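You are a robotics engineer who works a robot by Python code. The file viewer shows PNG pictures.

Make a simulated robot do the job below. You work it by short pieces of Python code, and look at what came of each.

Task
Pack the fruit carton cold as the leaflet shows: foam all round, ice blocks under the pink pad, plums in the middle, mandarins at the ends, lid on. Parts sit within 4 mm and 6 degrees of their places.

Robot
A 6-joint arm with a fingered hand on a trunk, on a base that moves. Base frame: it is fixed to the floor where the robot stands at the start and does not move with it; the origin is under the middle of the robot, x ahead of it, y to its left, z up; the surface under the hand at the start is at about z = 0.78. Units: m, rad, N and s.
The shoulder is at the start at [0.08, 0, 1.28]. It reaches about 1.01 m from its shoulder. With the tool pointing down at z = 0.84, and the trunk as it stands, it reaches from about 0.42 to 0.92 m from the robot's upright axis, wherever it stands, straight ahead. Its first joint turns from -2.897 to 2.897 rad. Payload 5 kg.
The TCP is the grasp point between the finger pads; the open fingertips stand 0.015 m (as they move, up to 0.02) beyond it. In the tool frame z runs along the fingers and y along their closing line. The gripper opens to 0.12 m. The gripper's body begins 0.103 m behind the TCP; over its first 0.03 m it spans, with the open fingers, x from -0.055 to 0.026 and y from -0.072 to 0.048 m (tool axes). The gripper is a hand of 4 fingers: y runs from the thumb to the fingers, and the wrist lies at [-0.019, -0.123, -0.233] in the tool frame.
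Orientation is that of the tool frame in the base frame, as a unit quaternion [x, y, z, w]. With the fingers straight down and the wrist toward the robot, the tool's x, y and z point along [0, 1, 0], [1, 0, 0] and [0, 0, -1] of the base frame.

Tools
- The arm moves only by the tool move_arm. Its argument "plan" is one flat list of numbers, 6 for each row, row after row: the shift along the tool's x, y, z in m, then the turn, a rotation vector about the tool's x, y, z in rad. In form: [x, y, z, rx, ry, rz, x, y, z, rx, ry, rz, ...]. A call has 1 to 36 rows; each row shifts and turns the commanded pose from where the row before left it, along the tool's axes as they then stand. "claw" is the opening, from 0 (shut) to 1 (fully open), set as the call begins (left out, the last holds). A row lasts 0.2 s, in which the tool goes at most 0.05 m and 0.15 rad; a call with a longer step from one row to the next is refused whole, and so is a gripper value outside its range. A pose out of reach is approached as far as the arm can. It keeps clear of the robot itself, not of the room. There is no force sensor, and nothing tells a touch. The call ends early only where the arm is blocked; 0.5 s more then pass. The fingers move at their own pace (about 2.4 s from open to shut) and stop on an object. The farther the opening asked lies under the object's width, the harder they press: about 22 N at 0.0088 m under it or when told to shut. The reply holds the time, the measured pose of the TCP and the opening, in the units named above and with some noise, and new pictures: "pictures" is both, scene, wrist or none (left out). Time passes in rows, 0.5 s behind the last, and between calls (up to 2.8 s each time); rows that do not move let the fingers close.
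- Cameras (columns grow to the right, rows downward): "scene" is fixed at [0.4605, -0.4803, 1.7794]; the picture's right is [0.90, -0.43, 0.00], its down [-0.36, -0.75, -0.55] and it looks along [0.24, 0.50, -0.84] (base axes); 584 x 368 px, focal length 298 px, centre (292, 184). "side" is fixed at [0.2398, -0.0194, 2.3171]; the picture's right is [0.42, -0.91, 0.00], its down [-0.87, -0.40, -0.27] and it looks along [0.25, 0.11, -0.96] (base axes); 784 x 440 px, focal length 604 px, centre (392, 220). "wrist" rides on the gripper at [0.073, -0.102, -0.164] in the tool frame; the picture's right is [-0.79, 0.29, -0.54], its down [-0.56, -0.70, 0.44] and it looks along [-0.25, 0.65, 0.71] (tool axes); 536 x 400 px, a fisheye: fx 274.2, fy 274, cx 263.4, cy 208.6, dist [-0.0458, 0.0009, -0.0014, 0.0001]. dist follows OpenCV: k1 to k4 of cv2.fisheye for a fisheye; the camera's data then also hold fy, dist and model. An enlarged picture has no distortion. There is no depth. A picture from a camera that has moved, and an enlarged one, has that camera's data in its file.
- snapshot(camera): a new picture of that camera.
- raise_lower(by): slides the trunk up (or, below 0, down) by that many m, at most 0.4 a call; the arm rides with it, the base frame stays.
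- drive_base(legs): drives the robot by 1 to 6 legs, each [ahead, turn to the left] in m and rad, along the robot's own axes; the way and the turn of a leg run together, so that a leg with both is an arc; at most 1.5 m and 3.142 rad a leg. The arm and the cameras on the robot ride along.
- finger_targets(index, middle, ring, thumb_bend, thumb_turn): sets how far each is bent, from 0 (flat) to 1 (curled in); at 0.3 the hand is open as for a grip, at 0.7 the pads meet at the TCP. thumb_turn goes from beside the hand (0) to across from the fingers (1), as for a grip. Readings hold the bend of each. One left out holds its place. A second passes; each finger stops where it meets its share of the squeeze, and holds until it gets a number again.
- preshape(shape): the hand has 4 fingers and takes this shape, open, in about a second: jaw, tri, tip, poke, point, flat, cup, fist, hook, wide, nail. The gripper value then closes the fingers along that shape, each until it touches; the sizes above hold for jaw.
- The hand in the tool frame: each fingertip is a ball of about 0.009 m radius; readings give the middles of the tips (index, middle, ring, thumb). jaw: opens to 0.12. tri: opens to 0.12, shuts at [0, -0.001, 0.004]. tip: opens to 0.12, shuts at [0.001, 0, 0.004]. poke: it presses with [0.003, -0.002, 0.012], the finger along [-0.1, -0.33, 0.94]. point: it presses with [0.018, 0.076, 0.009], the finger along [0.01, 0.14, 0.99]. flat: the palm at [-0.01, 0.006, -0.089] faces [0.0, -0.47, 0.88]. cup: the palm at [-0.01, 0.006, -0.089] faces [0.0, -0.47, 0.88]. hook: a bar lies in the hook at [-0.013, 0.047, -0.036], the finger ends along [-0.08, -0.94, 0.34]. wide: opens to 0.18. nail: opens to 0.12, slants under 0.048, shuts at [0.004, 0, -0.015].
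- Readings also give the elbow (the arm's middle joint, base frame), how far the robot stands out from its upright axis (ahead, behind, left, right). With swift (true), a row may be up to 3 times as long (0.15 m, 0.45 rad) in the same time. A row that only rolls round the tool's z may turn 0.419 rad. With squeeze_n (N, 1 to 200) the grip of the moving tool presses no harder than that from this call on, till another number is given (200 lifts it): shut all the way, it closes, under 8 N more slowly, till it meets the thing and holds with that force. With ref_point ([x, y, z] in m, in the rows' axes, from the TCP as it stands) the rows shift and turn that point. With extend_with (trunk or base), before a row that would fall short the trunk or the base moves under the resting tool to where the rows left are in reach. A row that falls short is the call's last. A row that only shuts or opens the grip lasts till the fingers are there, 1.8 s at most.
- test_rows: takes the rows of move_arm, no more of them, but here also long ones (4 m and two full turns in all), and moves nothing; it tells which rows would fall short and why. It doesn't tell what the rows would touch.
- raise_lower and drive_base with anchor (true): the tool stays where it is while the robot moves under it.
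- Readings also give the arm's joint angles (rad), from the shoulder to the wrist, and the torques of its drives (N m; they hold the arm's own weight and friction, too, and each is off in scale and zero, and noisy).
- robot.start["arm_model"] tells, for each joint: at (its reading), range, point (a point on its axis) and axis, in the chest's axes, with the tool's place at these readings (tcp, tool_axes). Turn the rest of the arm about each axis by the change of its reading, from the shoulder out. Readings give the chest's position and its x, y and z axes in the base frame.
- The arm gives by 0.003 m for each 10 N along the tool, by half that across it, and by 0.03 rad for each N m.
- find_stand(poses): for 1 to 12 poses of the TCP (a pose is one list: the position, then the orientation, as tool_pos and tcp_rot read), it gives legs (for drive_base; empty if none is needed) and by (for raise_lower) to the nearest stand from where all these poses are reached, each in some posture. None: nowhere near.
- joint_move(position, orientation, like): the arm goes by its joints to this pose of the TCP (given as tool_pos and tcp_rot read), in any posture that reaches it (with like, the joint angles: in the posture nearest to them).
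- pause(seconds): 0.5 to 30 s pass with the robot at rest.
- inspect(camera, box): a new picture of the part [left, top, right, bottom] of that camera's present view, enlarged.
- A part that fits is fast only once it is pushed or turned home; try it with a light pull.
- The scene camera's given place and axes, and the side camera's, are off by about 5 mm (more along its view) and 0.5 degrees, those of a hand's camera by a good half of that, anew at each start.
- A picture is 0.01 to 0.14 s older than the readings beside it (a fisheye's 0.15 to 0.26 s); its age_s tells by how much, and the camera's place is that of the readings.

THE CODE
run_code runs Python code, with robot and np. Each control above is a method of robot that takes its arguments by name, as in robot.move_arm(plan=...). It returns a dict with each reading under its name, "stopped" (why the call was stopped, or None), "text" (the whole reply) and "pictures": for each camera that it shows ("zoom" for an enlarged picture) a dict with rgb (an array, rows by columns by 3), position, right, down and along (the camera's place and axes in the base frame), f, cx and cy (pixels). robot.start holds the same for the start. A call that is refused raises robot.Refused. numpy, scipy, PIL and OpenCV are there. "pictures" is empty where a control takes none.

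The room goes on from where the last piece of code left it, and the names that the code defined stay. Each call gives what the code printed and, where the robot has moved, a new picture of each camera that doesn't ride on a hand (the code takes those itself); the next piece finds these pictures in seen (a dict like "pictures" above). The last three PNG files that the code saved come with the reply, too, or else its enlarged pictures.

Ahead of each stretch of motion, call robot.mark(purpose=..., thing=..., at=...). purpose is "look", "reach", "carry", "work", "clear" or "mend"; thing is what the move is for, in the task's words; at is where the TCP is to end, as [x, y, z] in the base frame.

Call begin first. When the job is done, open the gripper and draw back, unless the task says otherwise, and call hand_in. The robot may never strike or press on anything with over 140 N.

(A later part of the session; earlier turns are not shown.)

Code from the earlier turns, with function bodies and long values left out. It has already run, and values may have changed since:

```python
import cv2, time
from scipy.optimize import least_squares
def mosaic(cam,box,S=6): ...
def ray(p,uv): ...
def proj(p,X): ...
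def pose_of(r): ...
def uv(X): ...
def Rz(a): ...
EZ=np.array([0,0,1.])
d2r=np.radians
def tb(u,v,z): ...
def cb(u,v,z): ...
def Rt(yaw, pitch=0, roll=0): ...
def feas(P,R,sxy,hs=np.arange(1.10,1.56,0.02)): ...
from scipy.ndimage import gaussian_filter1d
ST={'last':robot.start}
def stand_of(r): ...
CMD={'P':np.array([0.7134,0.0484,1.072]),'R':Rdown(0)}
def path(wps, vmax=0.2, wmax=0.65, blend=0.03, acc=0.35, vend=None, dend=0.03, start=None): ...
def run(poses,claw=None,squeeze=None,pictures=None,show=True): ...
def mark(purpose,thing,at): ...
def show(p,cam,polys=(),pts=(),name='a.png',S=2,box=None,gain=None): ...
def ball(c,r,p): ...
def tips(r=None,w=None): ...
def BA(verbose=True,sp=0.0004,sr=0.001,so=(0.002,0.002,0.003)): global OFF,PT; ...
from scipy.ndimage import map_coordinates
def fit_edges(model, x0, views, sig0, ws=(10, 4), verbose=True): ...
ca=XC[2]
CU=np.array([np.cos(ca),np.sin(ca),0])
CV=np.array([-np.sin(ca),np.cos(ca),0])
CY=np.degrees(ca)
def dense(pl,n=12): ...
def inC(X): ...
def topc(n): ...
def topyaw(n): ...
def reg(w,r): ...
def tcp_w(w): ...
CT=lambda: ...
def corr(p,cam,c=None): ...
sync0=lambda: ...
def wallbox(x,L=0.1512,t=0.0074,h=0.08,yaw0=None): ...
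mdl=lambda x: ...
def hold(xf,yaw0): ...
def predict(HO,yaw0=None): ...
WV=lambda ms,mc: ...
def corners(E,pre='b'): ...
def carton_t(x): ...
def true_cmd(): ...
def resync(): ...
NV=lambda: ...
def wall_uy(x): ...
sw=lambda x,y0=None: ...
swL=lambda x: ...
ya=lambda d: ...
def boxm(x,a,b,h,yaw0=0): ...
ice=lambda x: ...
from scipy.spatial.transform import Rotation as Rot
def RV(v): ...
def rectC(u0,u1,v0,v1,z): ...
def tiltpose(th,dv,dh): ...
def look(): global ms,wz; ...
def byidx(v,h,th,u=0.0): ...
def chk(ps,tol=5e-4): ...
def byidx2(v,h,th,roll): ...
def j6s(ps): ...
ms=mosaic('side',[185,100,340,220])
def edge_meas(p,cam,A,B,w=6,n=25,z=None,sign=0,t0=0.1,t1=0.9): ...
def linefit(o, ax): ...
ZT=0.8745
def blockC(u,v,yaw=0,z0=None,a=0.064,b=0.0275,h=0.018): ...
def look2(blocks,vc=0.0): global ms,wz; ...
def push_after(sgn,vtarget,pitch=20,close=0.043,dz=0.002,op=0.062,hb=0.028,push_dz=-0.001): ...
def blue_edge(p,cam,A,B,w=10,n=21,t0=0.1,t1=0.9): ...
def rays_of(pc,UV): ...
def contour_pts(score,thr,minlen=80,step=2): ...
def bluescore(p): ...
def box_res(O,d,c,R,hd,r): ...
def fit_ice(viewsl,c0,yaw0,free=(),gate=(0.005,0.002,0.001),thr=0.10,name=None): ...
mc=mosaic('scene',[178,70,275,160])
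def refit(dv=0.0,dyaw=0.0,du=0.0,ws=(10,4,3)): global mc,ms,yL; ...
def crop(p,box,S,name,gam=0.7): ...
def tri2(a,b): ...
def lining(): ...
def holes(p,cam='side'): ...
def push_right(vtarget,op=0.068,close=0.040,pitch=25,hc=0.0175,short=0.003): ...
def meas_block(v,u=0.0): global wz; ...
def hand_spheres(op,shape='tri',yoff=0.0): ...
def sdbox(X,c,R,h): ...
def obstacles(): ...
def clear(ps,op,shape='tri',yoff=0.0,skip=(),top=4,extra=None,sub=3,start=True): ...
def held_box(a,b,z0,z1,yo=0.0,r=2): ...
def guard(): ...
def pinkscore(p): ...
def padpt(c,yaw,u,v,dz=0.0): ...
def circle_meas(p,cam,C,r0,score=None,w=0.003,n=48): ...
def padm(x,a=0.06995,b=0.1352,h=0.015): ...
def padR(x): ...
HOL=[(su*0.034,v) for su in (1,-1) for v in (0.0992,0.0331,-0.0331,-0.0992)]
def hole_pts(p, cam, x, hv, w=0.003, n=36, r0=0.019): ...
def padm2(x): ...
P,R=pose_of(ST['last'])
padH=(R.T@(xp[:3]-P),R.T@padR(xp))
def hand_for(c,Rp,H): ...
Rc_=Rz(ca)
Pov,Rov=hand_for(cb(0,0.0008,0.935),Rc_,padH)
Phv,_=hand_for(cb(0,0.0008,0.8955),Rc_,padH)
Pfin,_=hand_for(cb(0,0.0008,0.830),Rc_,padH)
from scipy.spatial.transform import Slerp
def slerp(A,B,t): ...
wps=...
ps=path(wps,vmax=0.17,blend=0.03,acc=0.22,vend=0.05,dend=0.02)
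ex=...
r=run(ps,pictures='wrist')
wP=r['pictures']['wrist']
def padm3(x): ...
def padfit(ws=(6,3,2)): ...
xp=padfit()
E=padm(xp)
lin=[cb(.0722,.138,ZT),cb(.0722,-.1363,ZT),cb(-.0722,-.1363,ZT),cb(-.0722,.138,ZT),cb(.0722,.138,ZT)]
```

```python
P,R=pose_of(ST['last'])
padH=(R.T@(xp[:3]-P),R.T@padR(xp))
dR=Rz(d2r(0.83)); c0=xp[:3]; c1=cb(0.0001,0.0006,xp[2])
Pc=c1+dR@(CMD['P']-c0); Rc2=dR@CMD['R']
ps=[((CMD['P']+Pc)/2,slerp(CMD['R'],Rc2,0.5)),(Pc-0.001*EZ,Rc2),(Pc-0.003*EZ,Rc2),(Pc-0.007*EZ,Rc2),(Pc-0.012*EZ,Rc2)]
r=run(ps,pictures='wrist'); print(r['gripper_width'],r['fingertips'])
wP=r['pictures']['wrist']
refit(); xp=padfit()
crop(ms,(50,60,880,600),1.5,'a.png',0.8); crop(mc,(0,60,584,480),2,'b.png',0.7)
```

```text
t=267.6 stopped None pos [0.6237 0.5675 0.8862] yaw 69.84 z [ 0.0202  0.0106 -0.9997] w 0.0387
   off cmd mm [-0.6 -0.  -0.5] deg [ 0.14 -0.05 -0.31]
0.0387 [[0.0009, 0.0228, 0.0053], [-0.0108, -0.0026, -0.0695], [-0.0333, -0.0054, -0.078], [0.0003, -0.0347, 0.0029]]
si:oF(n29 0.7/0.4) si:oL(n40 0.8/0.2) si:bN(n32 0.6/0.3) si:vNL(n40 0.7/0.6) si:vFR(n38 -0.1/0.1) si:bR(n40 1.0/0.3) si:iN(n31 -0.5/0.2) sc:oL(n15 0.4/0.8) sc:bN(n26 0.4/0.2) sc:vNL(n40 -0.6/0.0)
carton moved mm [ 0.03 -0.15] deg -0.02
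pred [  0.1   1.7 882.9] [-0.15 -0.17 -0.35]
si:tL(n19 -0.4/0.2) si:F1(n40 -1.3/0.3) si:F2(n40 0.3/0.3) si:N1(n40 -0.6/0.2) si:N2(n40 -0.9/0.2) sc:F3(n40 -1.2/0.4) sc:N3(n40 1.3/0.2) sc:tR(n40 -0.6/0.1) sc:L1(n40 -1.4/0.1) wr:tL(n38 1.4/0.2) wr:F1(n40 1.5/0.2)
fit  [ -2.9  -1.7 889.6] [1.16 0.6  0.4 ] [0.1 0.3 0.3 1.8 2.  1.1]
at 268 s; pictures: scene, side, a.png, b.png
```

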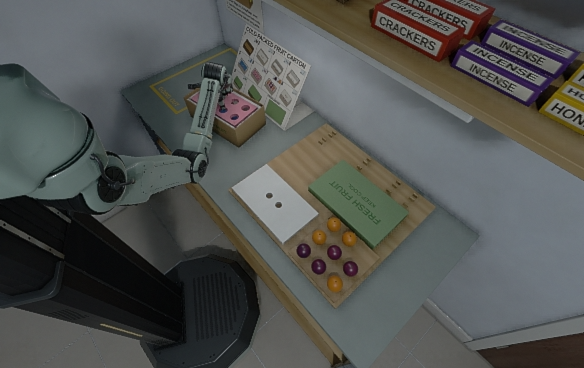

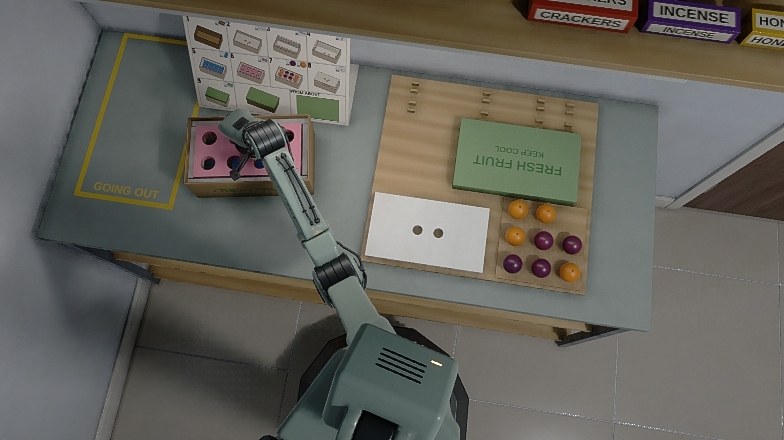

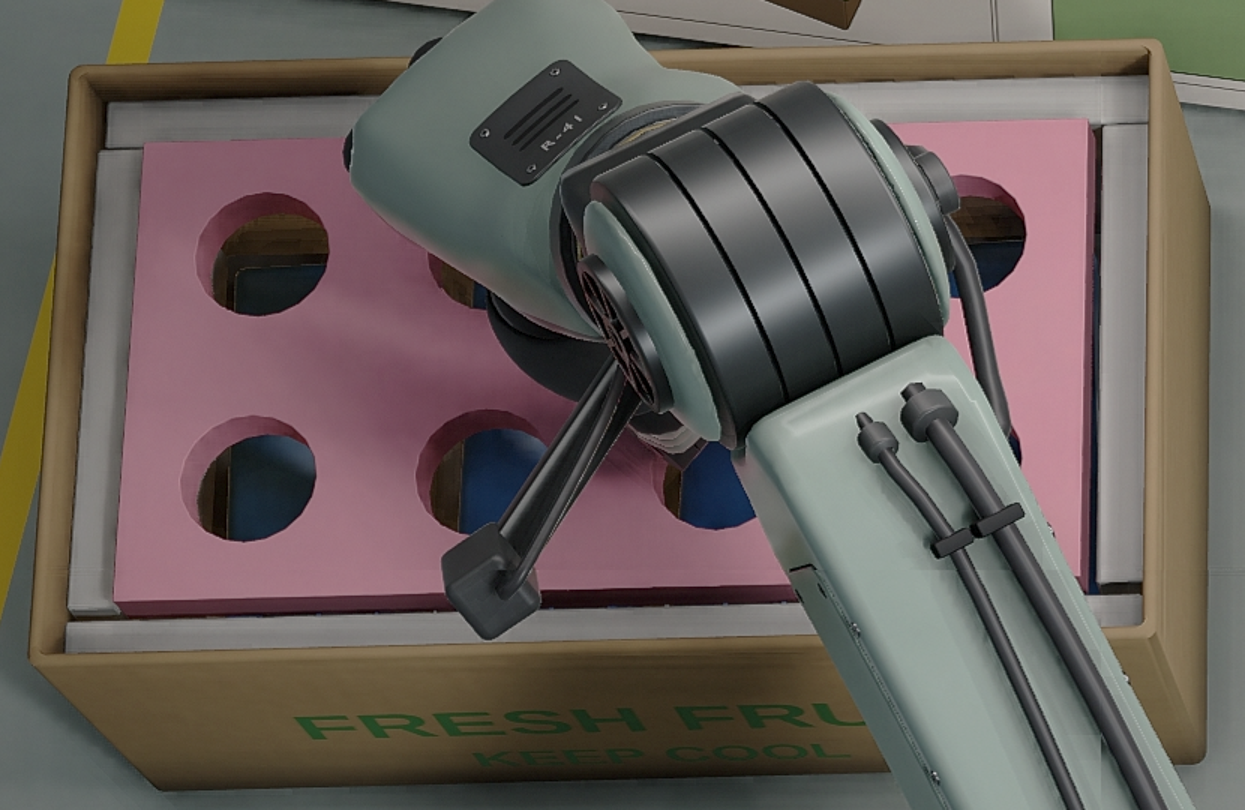

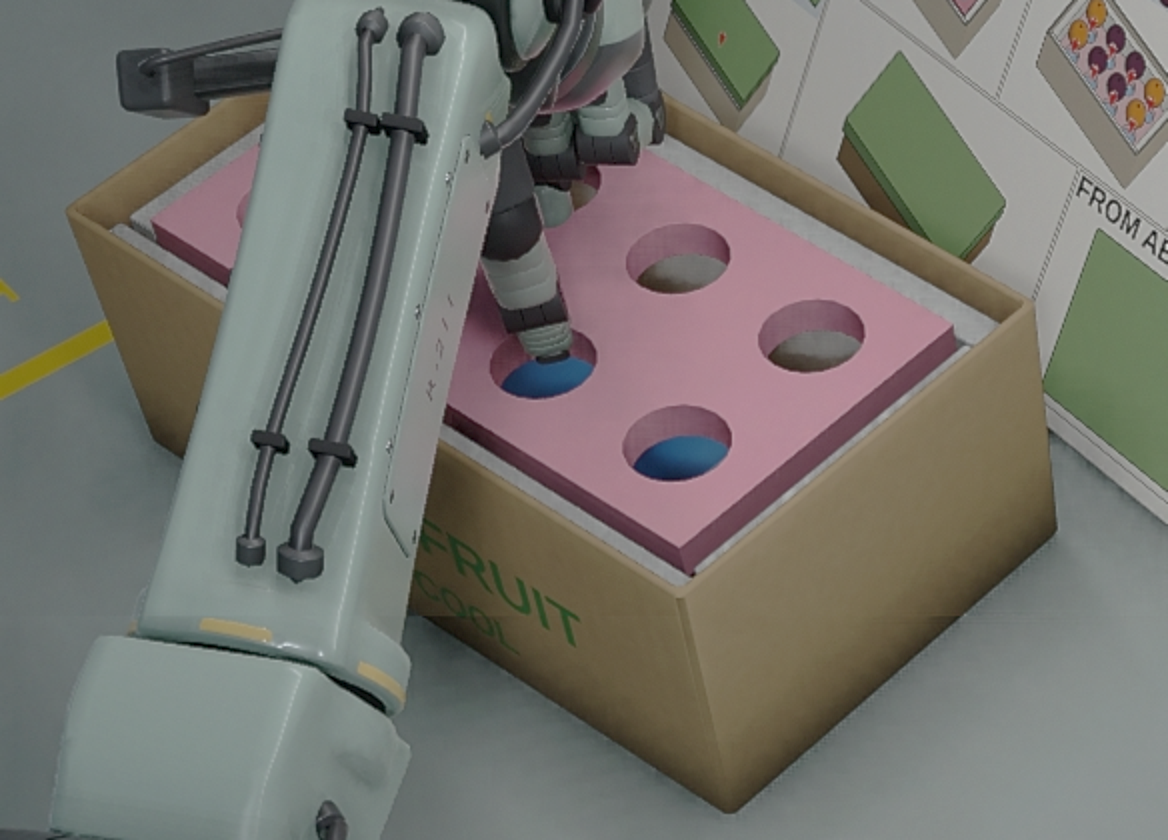

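```python
wP=robot.snapshot(camera='wrist')['pictures']['wrist']
P,R=pose_of(ST['last']); c=P+R@padH[0]; Rp=R@padH[1]
def padpolys(c,Rp):
    L=[dense(np.array([c+Rp@np.array([a*0.06995,b*0.1352,0]) for a,b in ((1,1),(1,-1),(-1,-1),(-1,1),(1,1))]))]
    for h in HOL: L.append(np.array([c+Rp@np.array([h[0]+0.019*np.cos(t),h[1]+0.019*np.sin(t),0]) for t in np.linspace(0,2*np.pi,40)]))
    return L
show(ms,'side',padpolys(c,Rp),name='a.png',S=1.6,box=(50,60,880,600))
show(mc,'scene',padpolys(c,Rp),name='b.png',S=2,box=(0,60,584,480))
show(wP,'wrist',padpolys(c,Rp),name='c.png',S=3,box=(80,100,400,400))
```

```text
at 268 s; pictures: a.png, b.png, c.png
```

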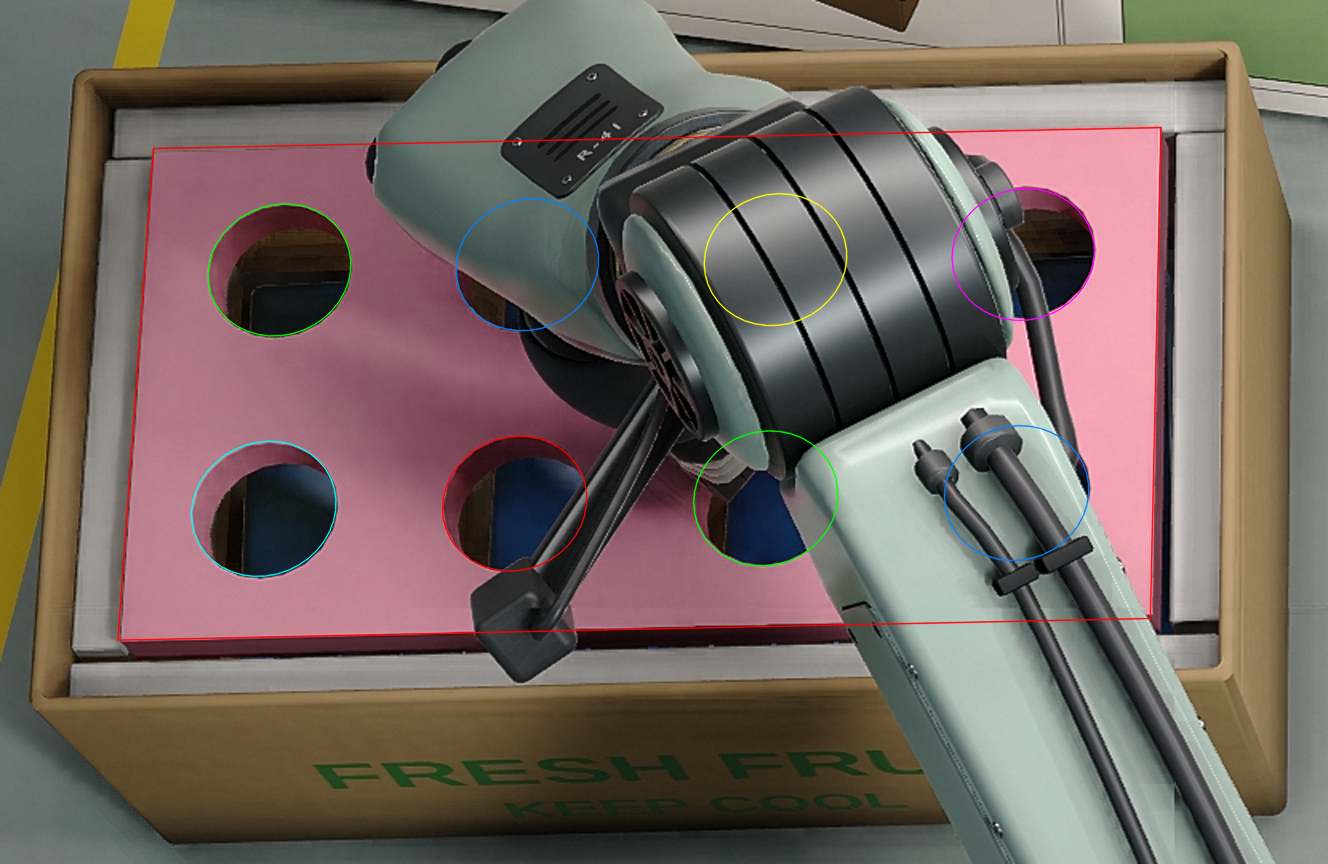

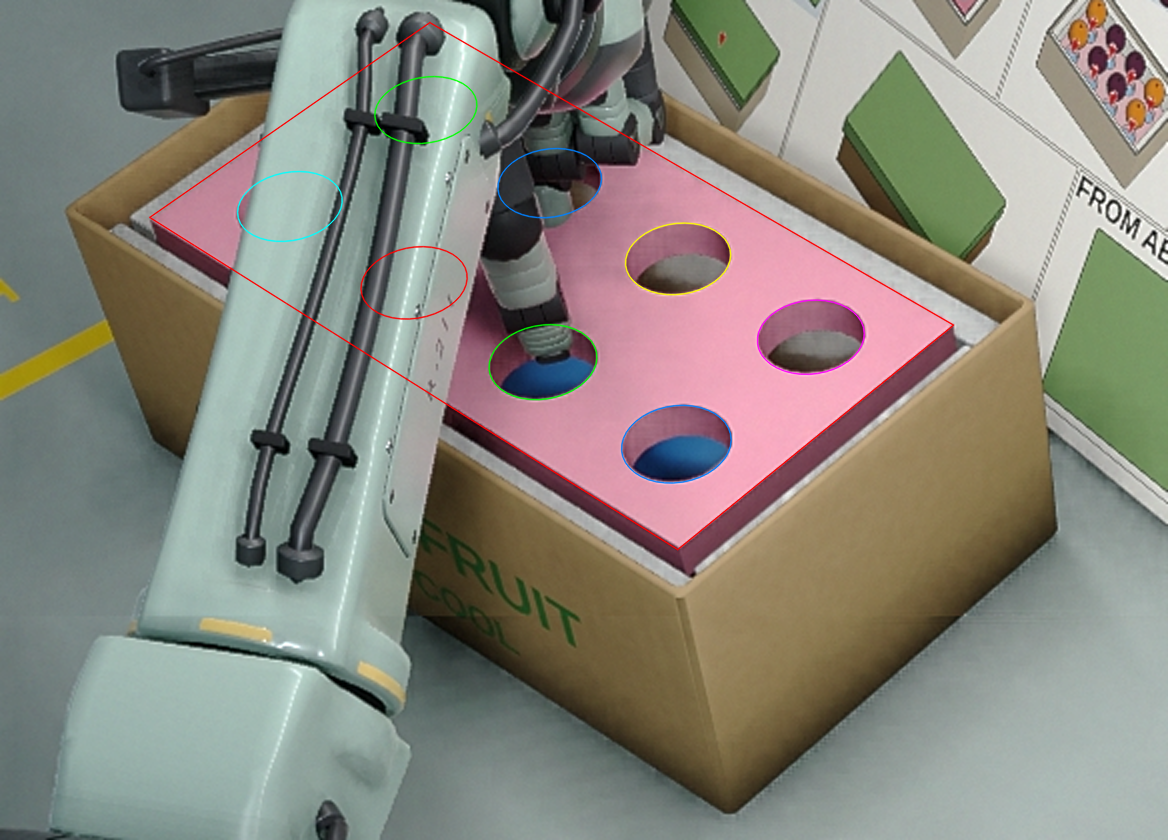

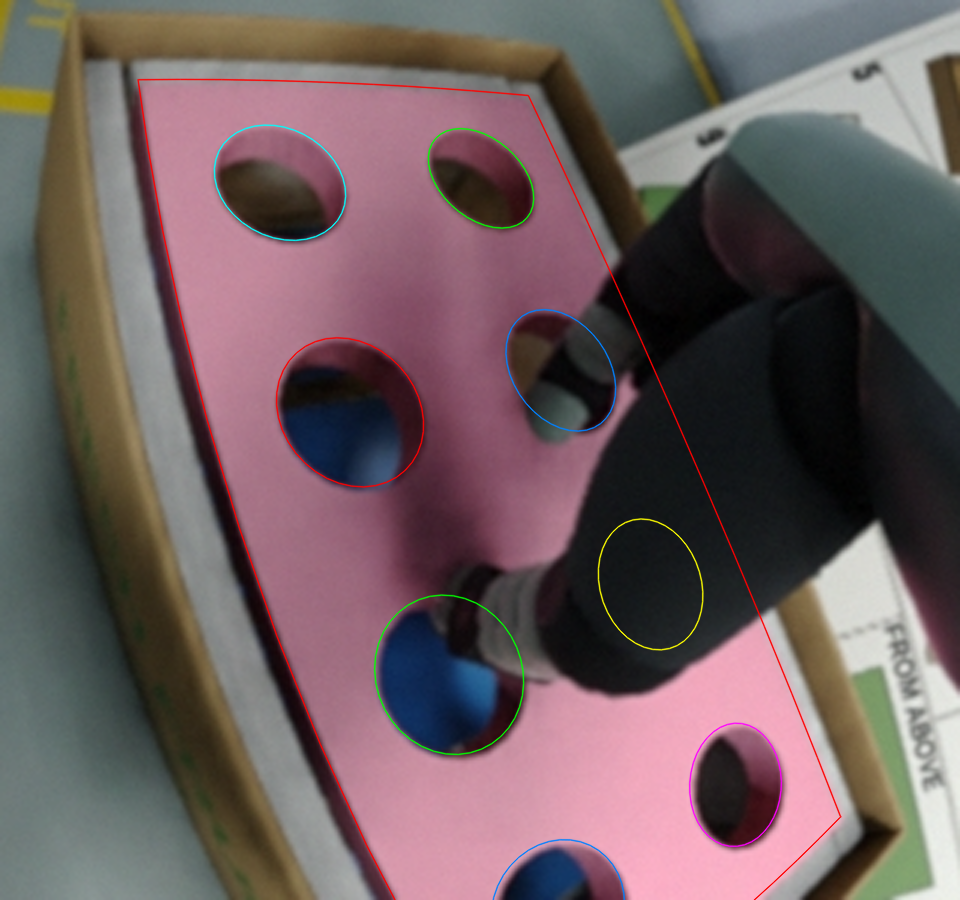

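```python
P,R=pose_of(ST['last']); c=P+R@padH[0]
dR=Rz(d2r(0.2)); c1=cb(0.0001,0.0006,0.8310)
Pf=c1+dR@(CMD['P']-c); Rf=dR@CMD['R']
ps=path([(Pf+0.035*EZ,Rf),(Pf,Rf)],vmax=0.07,blend=0.005,acc=0.15,vend=0.025,dend=0.008)
print(len(ps),Pf); clear(ps,0.04,'tip',yoff=-0.006)
r=run(ps,pictures='wrist'); print(r['gripper_width'],r['fingertips'])
wP=robot.snapshot(camera='wrist')['pictures']['wrist']; refit()
P,R=pose_of(ST['last']); c=P+R@padH[0]; Rp=R@padH[1]; print(inC(c),np.round(tips()[[0,3]][:,2],4))
show(ms,'side',padpolys(c,Rp),name='a.png',S=1.6,box=(50,60,880,600))
show(wP,'wrist',padpolys(c,Rp),name='c.png',S=3,box=(80,100,400,400))
```

```text
7 [0.6248 0.5665 0.8349]
clearance mm: [('rPIP', 'fF', np.float64(9.8), 6), ('inail', 'floor', np.float64(18.0), 6), ('tnail', 'floor', np.float64(19.1), 6), ('iPIP', 'fF', np.float64(23.1), 6)]
t=269.2 stopped None pos [0.6233 0.5668 0.8345] yaw 70.42 z [ 0.0178  0.0091 -0.9998] w 0.0387
   off cmd mm [-1.5  0.3 -0.4] deg [0.04 0.08 0.08]
0.0387 [[0.0009, 0.0228, 0.0053], [-0.0108, -0.0026, -0.0695], [-0.0333, -0.0054, -0.078], [0.0003, -0.0347, 0.0029]]
si:oF(n36 0.7/0.4) si:oL(n40 0.8/0.2) si:bN(n31 0.6/0.3) si:vNL(n39 0.7/0.6) si:vFR(n38 -0.0/0.1) si:bR(n40 1.1/0.2) si:iN(n30 -0.4/0.4) sc:oL(n32 0.4/0.8) sc:bN(n26 0.4/0.2) sc:vNL(n40 -0.5/0.0)
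carton moved mm [0.   0.02] deg 0.00
[ -0.5793   1.2259 831.1668] [0.8295 0.8311]
at 269 s; pictures: scene, side, a.png, c.png
```

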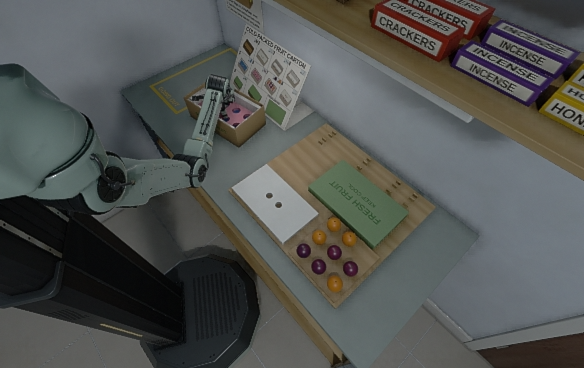

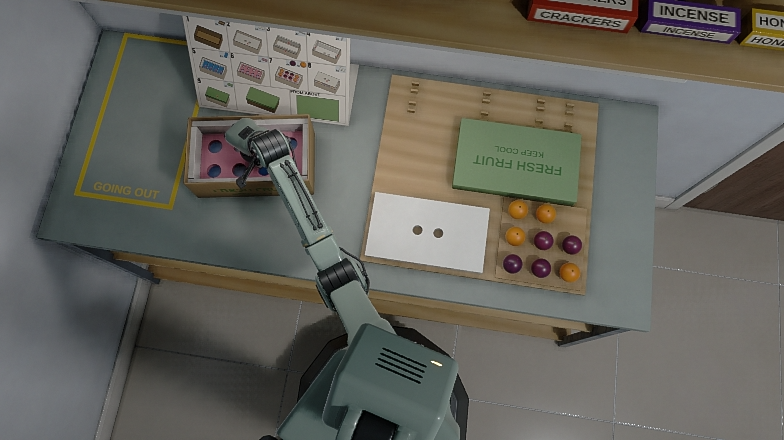

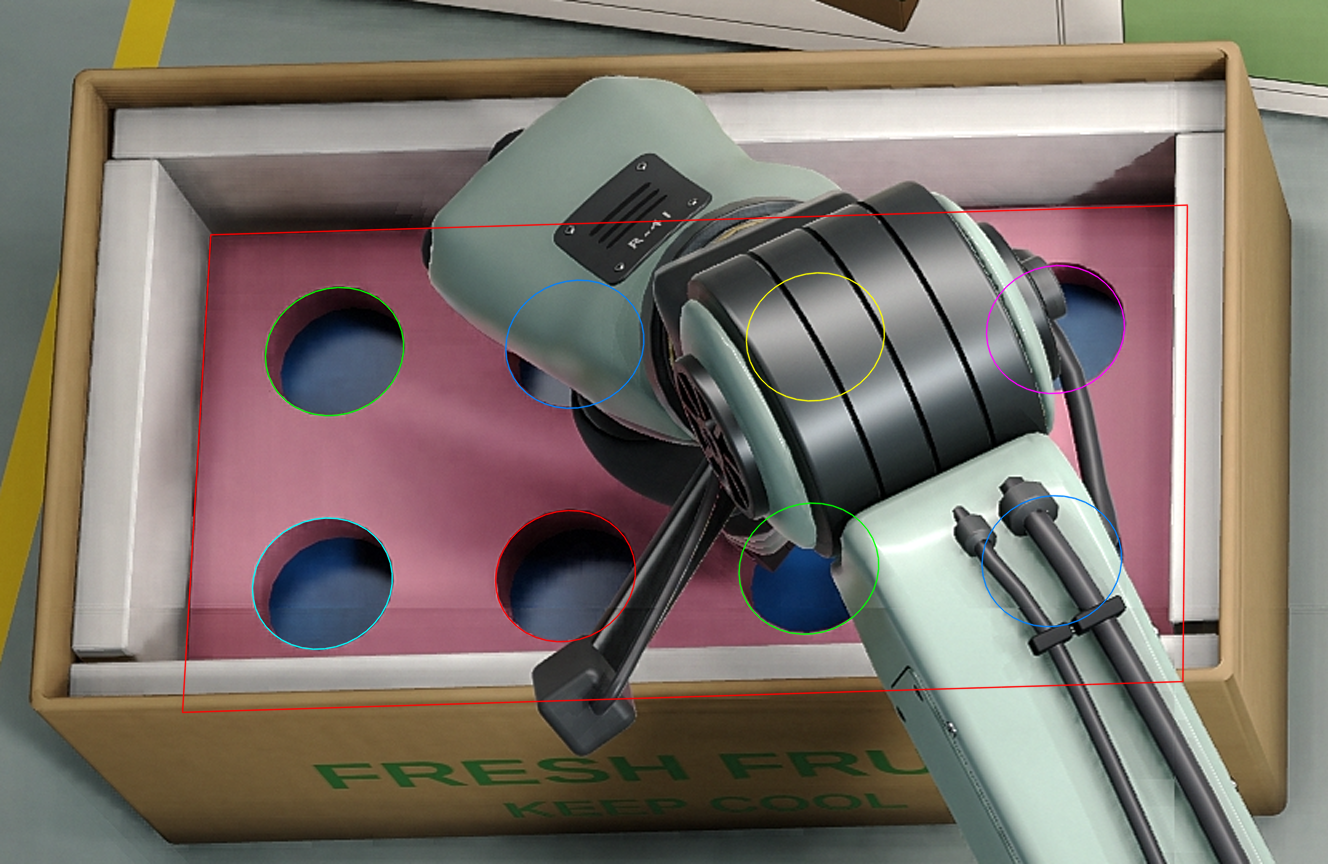

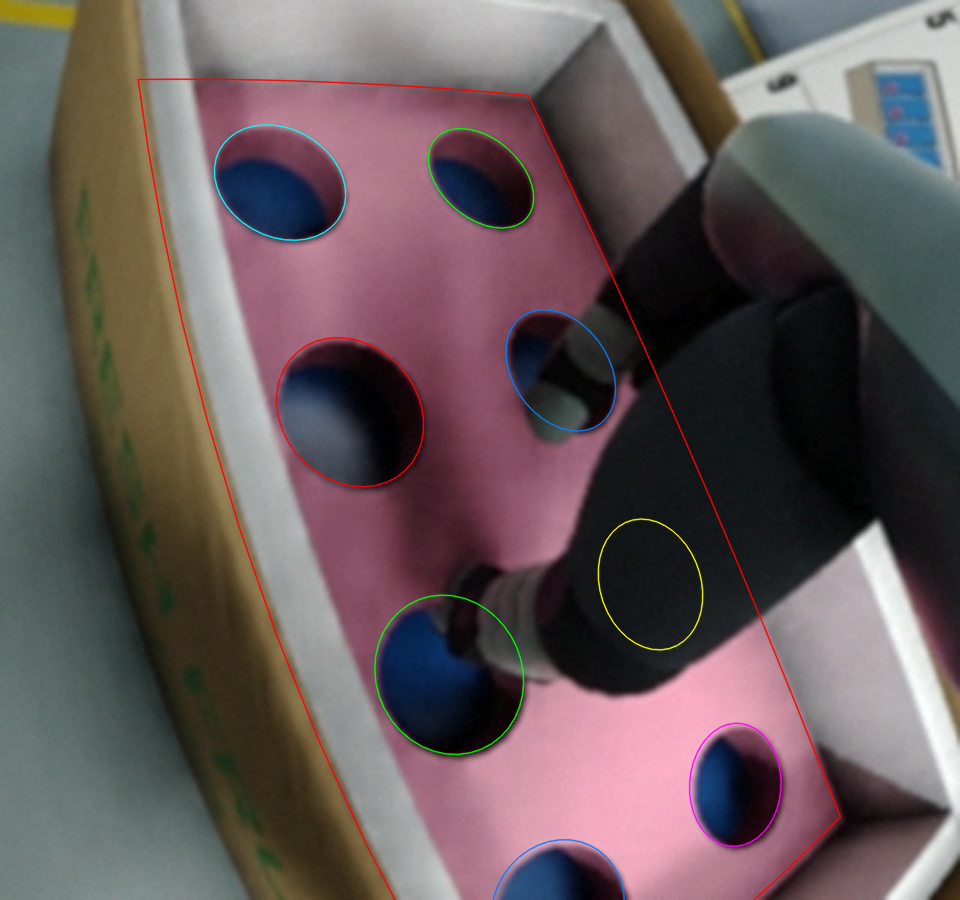

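```python
fs=mosaic('side',[485,185,600,300]); fc=mosaic('scene',[285,210,380,305])
ls=mosaic('side',[440,105,595,215]); lc=mosaic('scene',[300,150,420,255])
qs=mosaic('side',[355,180,500,285]); qc=mosaic('scene',[222,155,325,250])
crop(fs,(0,0,690,690),1.5,'a.png',0.8); crop(fc,(0,0,570,570),1.8,'b.png',0.7)
print({k:np.round(v,4) for k,v in PT.items() if k[0] in 'mpl'})
```

```text
{'pkFL': array([0.9457, 0.0777, 0.8372]), 'pkFR': array([ 1.0228, -0.1816,  0.8372]), 'pkNR': array([ 0.889 , -0.2212,  0.8373]), 'plNR': array([ 0.5924, -0.1176,  0.8183]), 'plFR': array([ 0.7576, -0.0694,  0.818 ]), 'leaf': array([1.011 , 0.4439, 0.7797]), 'm1': array([ 0.7897, -0.1247,  0.8411]), 'm2': array([ 0.81  , -0.1941,  0.841 ]), 'm3': array([ 0.7204, -0.145 ,  0.8411]), 'p1': array([ 0.7406, -0.2144,  0.8412]), 'p2': array([ 0.7607, -0.2838,  0.8411]), 'p3': array([ 0.651 , -0.1652,  0.8413]), 'p4': array([ 0.6713, -0.2346,  0.8411]), 'm4': array([ 0.6916, -0.3041,  0.841 ]), 'plFL': array([0.6727, 0.2213, 0.818 ]), 'pl2FL': array([0.6811, 0.2336, 0.8043]), 'plNL': array([0.5073, 0.1727, 0.8183]), 'pl2NL': array([0.5159, 0.1855, 0.8044]), 'pl2FR': array([ 0.7662, -0.0565,  0.8042]), 'lidFL': array([0.9629, 0.1107, 0.8214]), 'lidFR': array([ 1.0557, -0.1989,  0.8215]), 'lidNR': array([ 0.8698, -0.254 ,  0.8216]), 'pkNL': array([0.8113, 0.0375, 0.8372])}
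at 269 s; pictures: a.png, b.png
```

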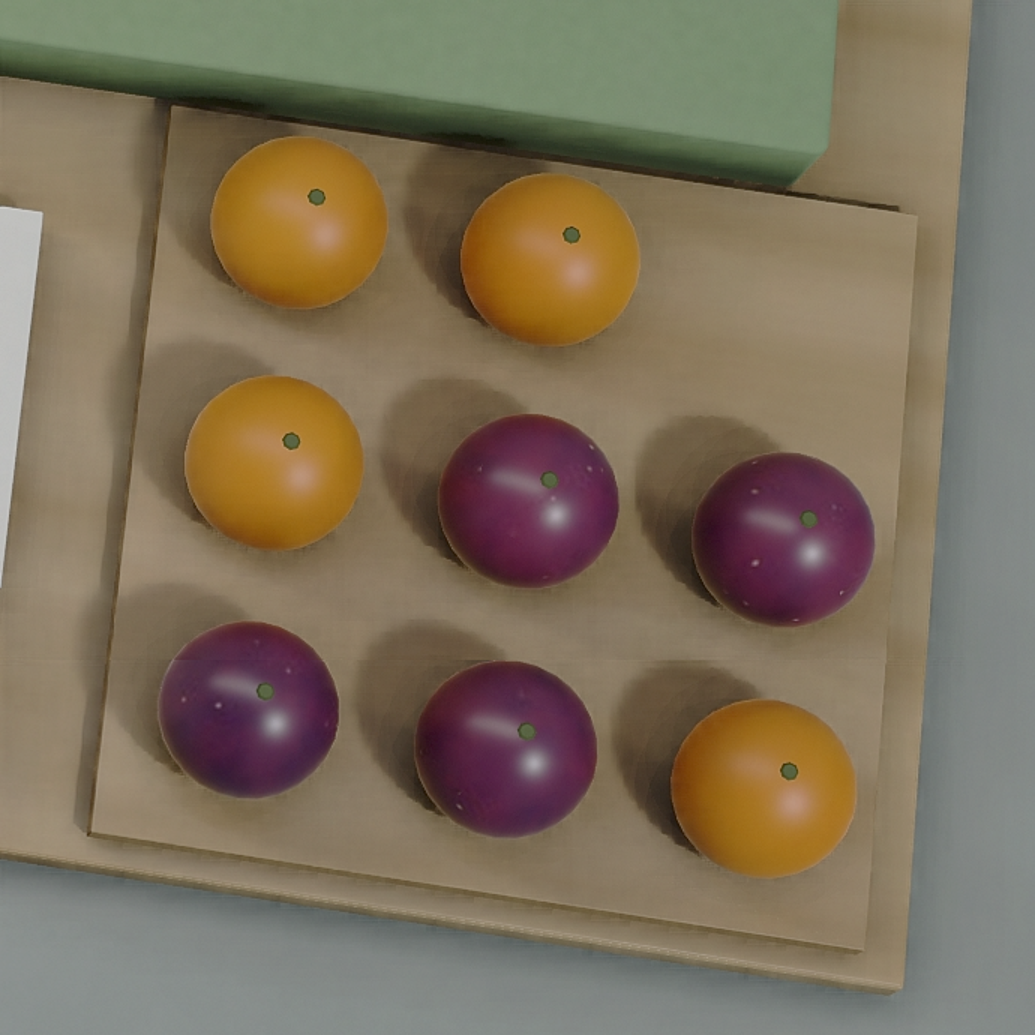

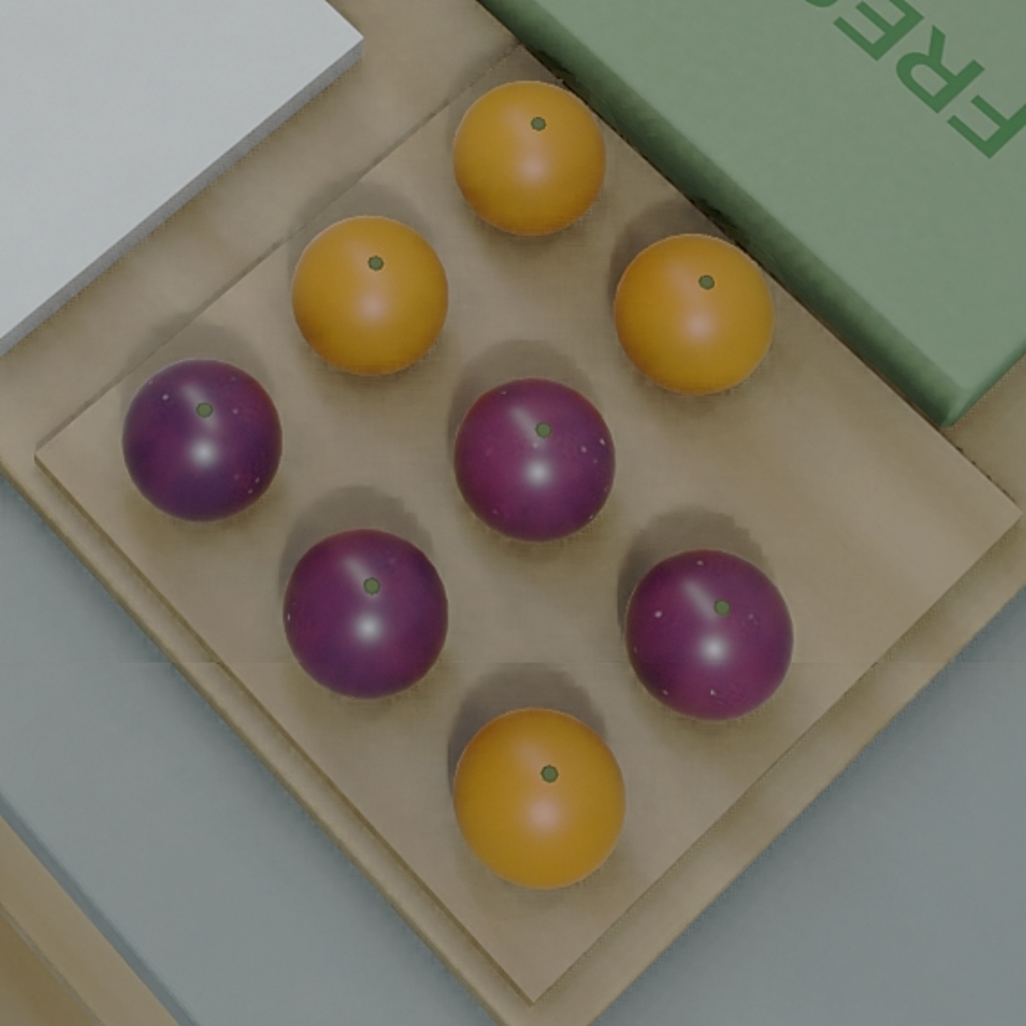

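```python
def fscore(p,kind):
    a=cv2.GaussianBlur(p['rgb'].astype(np.float32),(0,0),0.6); s=a.sum(2)+10
    return (a[...,0]-a[...,2])/s if kind=='m' else (a[...,2]+a[...,0]-2*a[...,1])/s
def outline(p,cam,c,r,kind,w=0.004,n=48):
    q=corr(p,cam); sc=fscore(p,kind); d=c-q['position']; d/=np.linalg.norm(d); e1=np.cross(d,EZ); e1/=np.linalg.norm(e1); e2=np.cross(d,e1); o=[]
    s=np.linspace(r-w,r+w,49); H,W=sc.shape
    for an in np.linspace(0,2*np.pi,n,endpoint=False):
        px=proj(q,c+np.outer(s,e1*np.cos(an)+e2*np.sin(an)))
        if px.min()<2 or px[:,0].max()>W-2 or px[:,1].max()>H-2: continue
        pr=map_coordinates(sc,[px[:,1]-0.5,px[:,0]-0.5],order=1); g=-gaussian_filter1d(pr,2,order=1); j=g.argmax()
        if 2<j<46 and pr[:8].mean()-pr[-8:].mean()>0.06:
            O,D=ray(q,px[j]); o.append((*O,*(D/np.linalg.norm(D))))
    return np.array(o)
def fit_ball(views,c0,kind,r0=0.0243,fixr=False,fixz=None,ws=(0.005,0.003)):
    x=np.array([*c0,r0])
    for w in ws:
        o=np.vstack([k for k in [outline(p,cam,x[:3],x[3],kind,w) for p,cam in views] if len(k)])
        def res(x):
            d=np.linalg.norm(np.cross(x[:3]-o[:,:3],o[:,3:]),axis=1)-x[3]
            return np.concatenate([d*1000,[(x[3]-r0)*(1e5 if fixr else 10)],[0 if fixz is None else (x[2]-fixz)*1e5]])
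        s=least_squares(res,x,loss='cauchy',f_scale=0.3,x_scale=0.001); x=s.x
    return x,np.median(np.abs(s.fun)),len(o)
FR={}
for k in ('m1','m2','m3','m4','p1','p2','p3','p4'):
    x,e,n=fit_ball([(fs,'side'),(fc,'scene')],PT[k]-0.024*EZ,k[0]); FR[k]=x[:3]; print(k,np.round(x,4),round(e,2),n,np.round(1000*(PT[k]-x[:3]),1),np.round(uv(x[:3]),4))
show(fs,'side',[ball(FR[k],0.0243,corr(fs,'side')) for k in FR],name='a.png',S=1.5,box=(0,0,690,690))
show(fc,'scene',[ball(FR[k],0.0243,corr(fc,'scene')) for k in FR],name='b.png',S=1.8,box=(0,0,570,570))
```

```text
m1 [ 0.7896 -0.125   0.8164  0.0244] 0.11 96 [ 0.1  0.3 24.7] [ 0.7249 -0.3372  0.8164]
m2 [ 0.8099 -0.1943  0.8159  0.0244] 0.11 96 [ 0.1  0.2 25.1] [ 0.7253 -0.4094  0.8159]
m3 [ 0.7204 -0.1453  0.8164  0.0244] 0.11 96 [ 0.   0.2 24.7] [ 0.6527 -0.3377  0.8164]
m4 [ 0.6915 -0.3041  0.8157  0.0245] 0.11 96 [ 0.1 -0.  25.2] [ 0.5813 -0.4824  0.8157]
p1 [ 0.7407 -0.2145  0.8163  0.0242] 0.1 96 [-0.1  0.1 24.9] [ 0.6533 -0.4098  0.8163]
p2 [ 0.761  -0.284   0.8159  0.0241] 0.16 96 [-0.3  0.1 25.2] [ 0.6537 -0.4822  0.8159]
p3 [ 0.6511 -0.1654  0.8162  0.0241] 0.15 96 [-0.1  0.2 25.1] [ 0.5805 -0.338   0.8162]
p4 [ 0.6713 -0.2348  0.8162  0.0242] 0.12 96 [ 0.   0.1 24.9] [ 0.5809 -0.4102  0.8162]
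at 269 s; pictures: a.png, b.png
```

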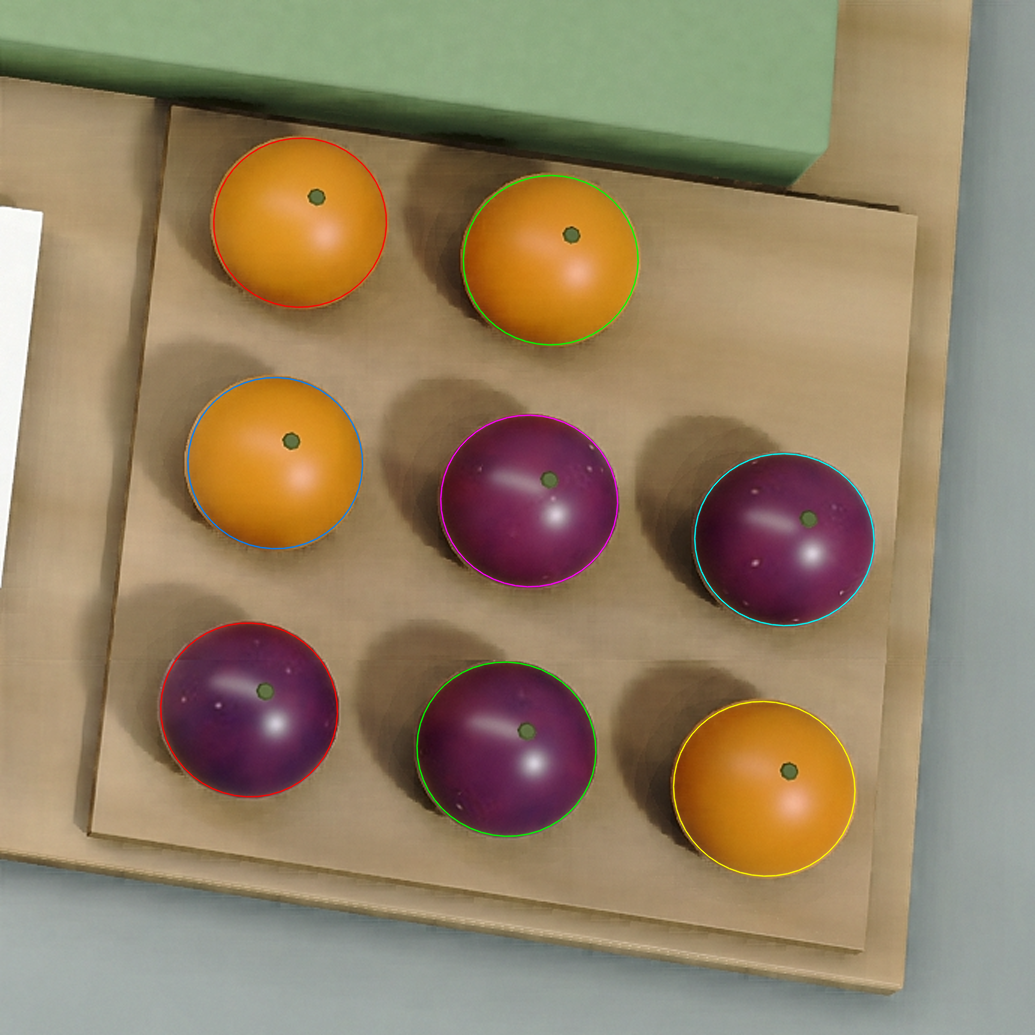

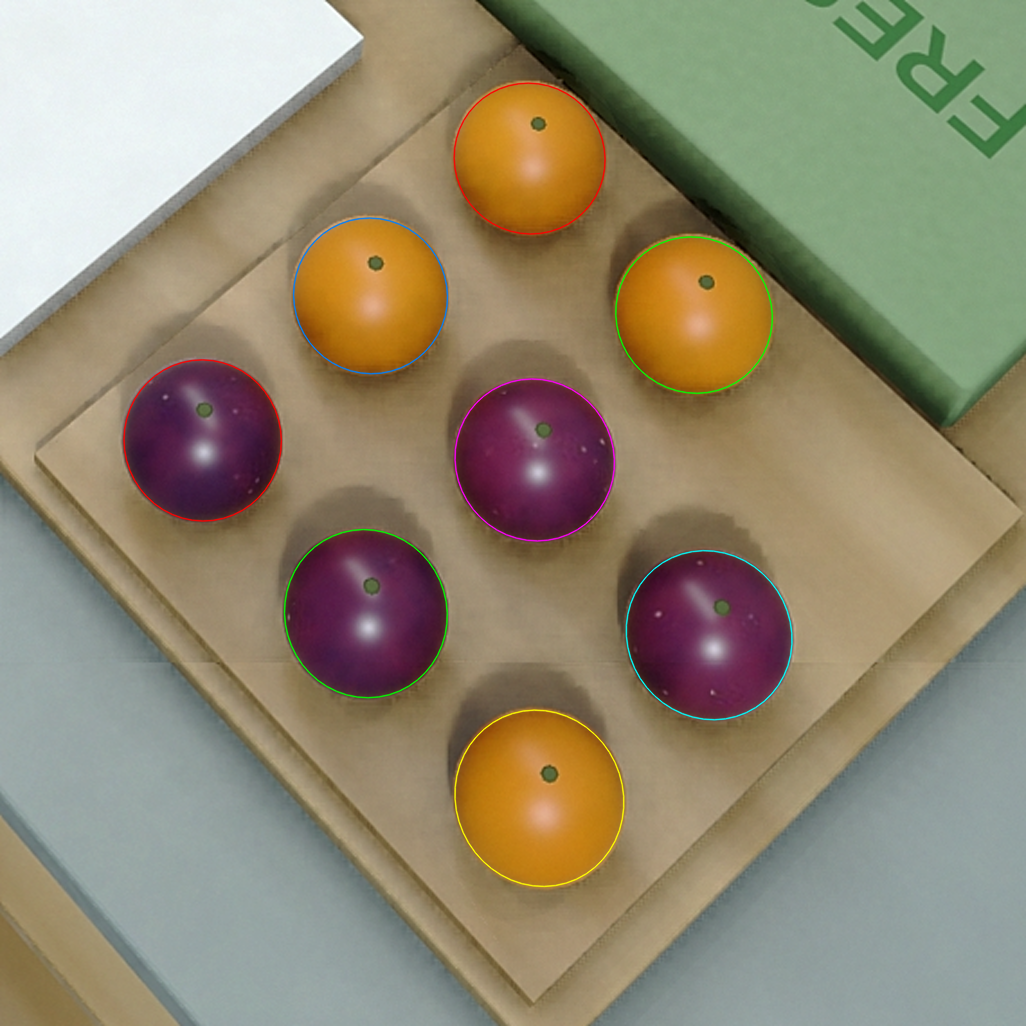

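```python
RF=0.0243
ZPAD=0.8297; ZFR=ZPAD+np.sqrt(RF**2-0.019**2)
print(ZFR)
def pinch_off(): return np.array([0.0005,-0.001,0.0055])   # fruit centre in the tool frame
def hand_at(c,R,off=None): return c-R@(pinch_off() if off is None else off)
def clr1(P,R,op,balls,O,shape='tip',det=False):
    S=hand_spheres(op,shape,-0.001); nm=list(S); A=np.array([S[n] for n in nm],float); X=P+A[:,:3]@R.T; L=[]
    for on,(c,Rb,h) in O.items():
        d=sdbox(X,c,Rb,h)*1000-A[:,3]; j=d.argmin(); L.append((d[j],nm[j],on))
    for bn,b in balls.items():
        d=(np.linalg.norm(X-b,axis=1)-RF)*1000-A[:,3]; j=d.argmin(); L.append((d[j],nm[j],bn))
    L.sort()
    return [(round(float(d),1),a,b) for d,a,b in L[:3]] if det else L[0][0]
Ob=obstacles(); print(list(Ob))
OC={k:v for k,v in Ob.items() if k not in('floor','table','room','shelf')}
OC['pad']=(cb(0,0,ZPAD-0.0075),Rz(ca),np.array([.07,.135,.0075]))
SL={(a,b):cb(su*0.034,v,ZFR) for a,su in (('F',1),('N',-1)) for b,v in ((1,.0992),(2,.0331),(3,-.0331),(4,-.0992))}
st=stand_of(ST['last'])
def search(slot,placed,op=0.056,yaws=range(-60,121,5),tilts=(-20,-15,-10,-5,0,5,10,15,20),pen=0.12):
    c=SL[slot]; balls={str(s):SL[s] for s in placed}; out=[]
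    for y in yaws:
        best=None
        for p in tilts:
            for ro in tilts:
                R=Rt(CY+y,p,ro); d=clr1(hand_at(c,R),R,op,balls,OC); sc=min(d,8)-pen*np.hypot(p,ro)
                if best is None or sc>best[0]: best=(sc,y,p,ro,d)
        out.append(best)
    out.sort(reverse=True); return out
import time; t0=time.time()
order=[('F',1),('N',1),('F',4),('N',4),('F',2),('N',2),('F',3),('N',3)]
for i,s in enumerate(order):
    o=search(s,order[:i],yaws=range(-90,141,10)); print(s,[(y,p,ro,round(float(d),1)) for sc,y,p,ro,d in o[:7]],round(time.time()-t0))
```

```text
0.8448489273547667
['cF', 'cN', 'cL', 'cR', 'fF', 'fN', 'fL', 'fR', 'floor', 'room', 'leaf', 'leaf2', 'leaf3', 'shelf', 'table']
('F', 1) [(130, -5, -15, -0.8), (-50, 0, 20, -1.2), (40, -5, -5, -2.8), (140, 5, -10, -3.1), (-40, -5, 20, -2.0), (50, -10, 0, -4.3), (120, -10, -20, -3.7)] 2
('N', 1) [(130, -5, -5, -2.5), (50, -5, 20, -1.7), (40, 5, 15, -2.4), (-50, 5, 5, -3.5), (-40, 5, -10, -3.6), (140, -10, 5, -4.3), (120, -10, -20, -3.7)] 3
('F', 4) [(40, -5, -20, -0.3), (-50, -5, -5, -3.0), (50, 5, -15, -2.6), (130, 5, 5, -4.0), (140, 5, -10, -3.6), (-40, -10, 0, -4.3), (30, -10, -20, -4.0)] 5
('N', 4) [(-50, -5, -20, -0.4), (130, 5, 10, -2.6), (-40, 5, -15, -2.6), (140, -5, 20, -2.5), (40, 5, 5, -4.3), (50, 5, -10, -3.9), (-60, -10, -20, -4.2)] 7
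('F', 2) [(120, 0, 0, 0.6), (-60, 0, 0, 0.6), (-70, 0, 0, 0.6), (110, 0, -5, 0.6), (130, 0, -10, 0.6), (60, 0, -10, 0.6), (50, 0, -10, 0.6)] 9
('N', 2) [(120, 0, 0, 0.6), (60, 0, 0, 0.6), (-60, 0, 0, 0.6), (-70, 0, 0, 0.6), (110, 0, -5, 0.6), (50, 0, 10, 0.8), (-50, 0, -10, 0.6)] 11
('F', 3) [(120, 0, 0, 0.6), (-60, 0, 0, 0.6), (110, 0, 0, 0.0), (-70, 0, -5, 0.6), (130, 0, -10, 0.6), (60, 0, -10, 0.6), (50, 0, -10, 0.6)] 14
('N', 3) [(120, 0, 0, 0.6), (60, 0, 0, 0.6), (-60, 0, 0, 0.6), (110, 0, 0, 0.0), (-70, 0, -5, 0.6), (50, 0, 10, 0.8), (-50, 0, -10, 0.6)] 16
at 269 s; pictures: none, as the robot has not moved
```

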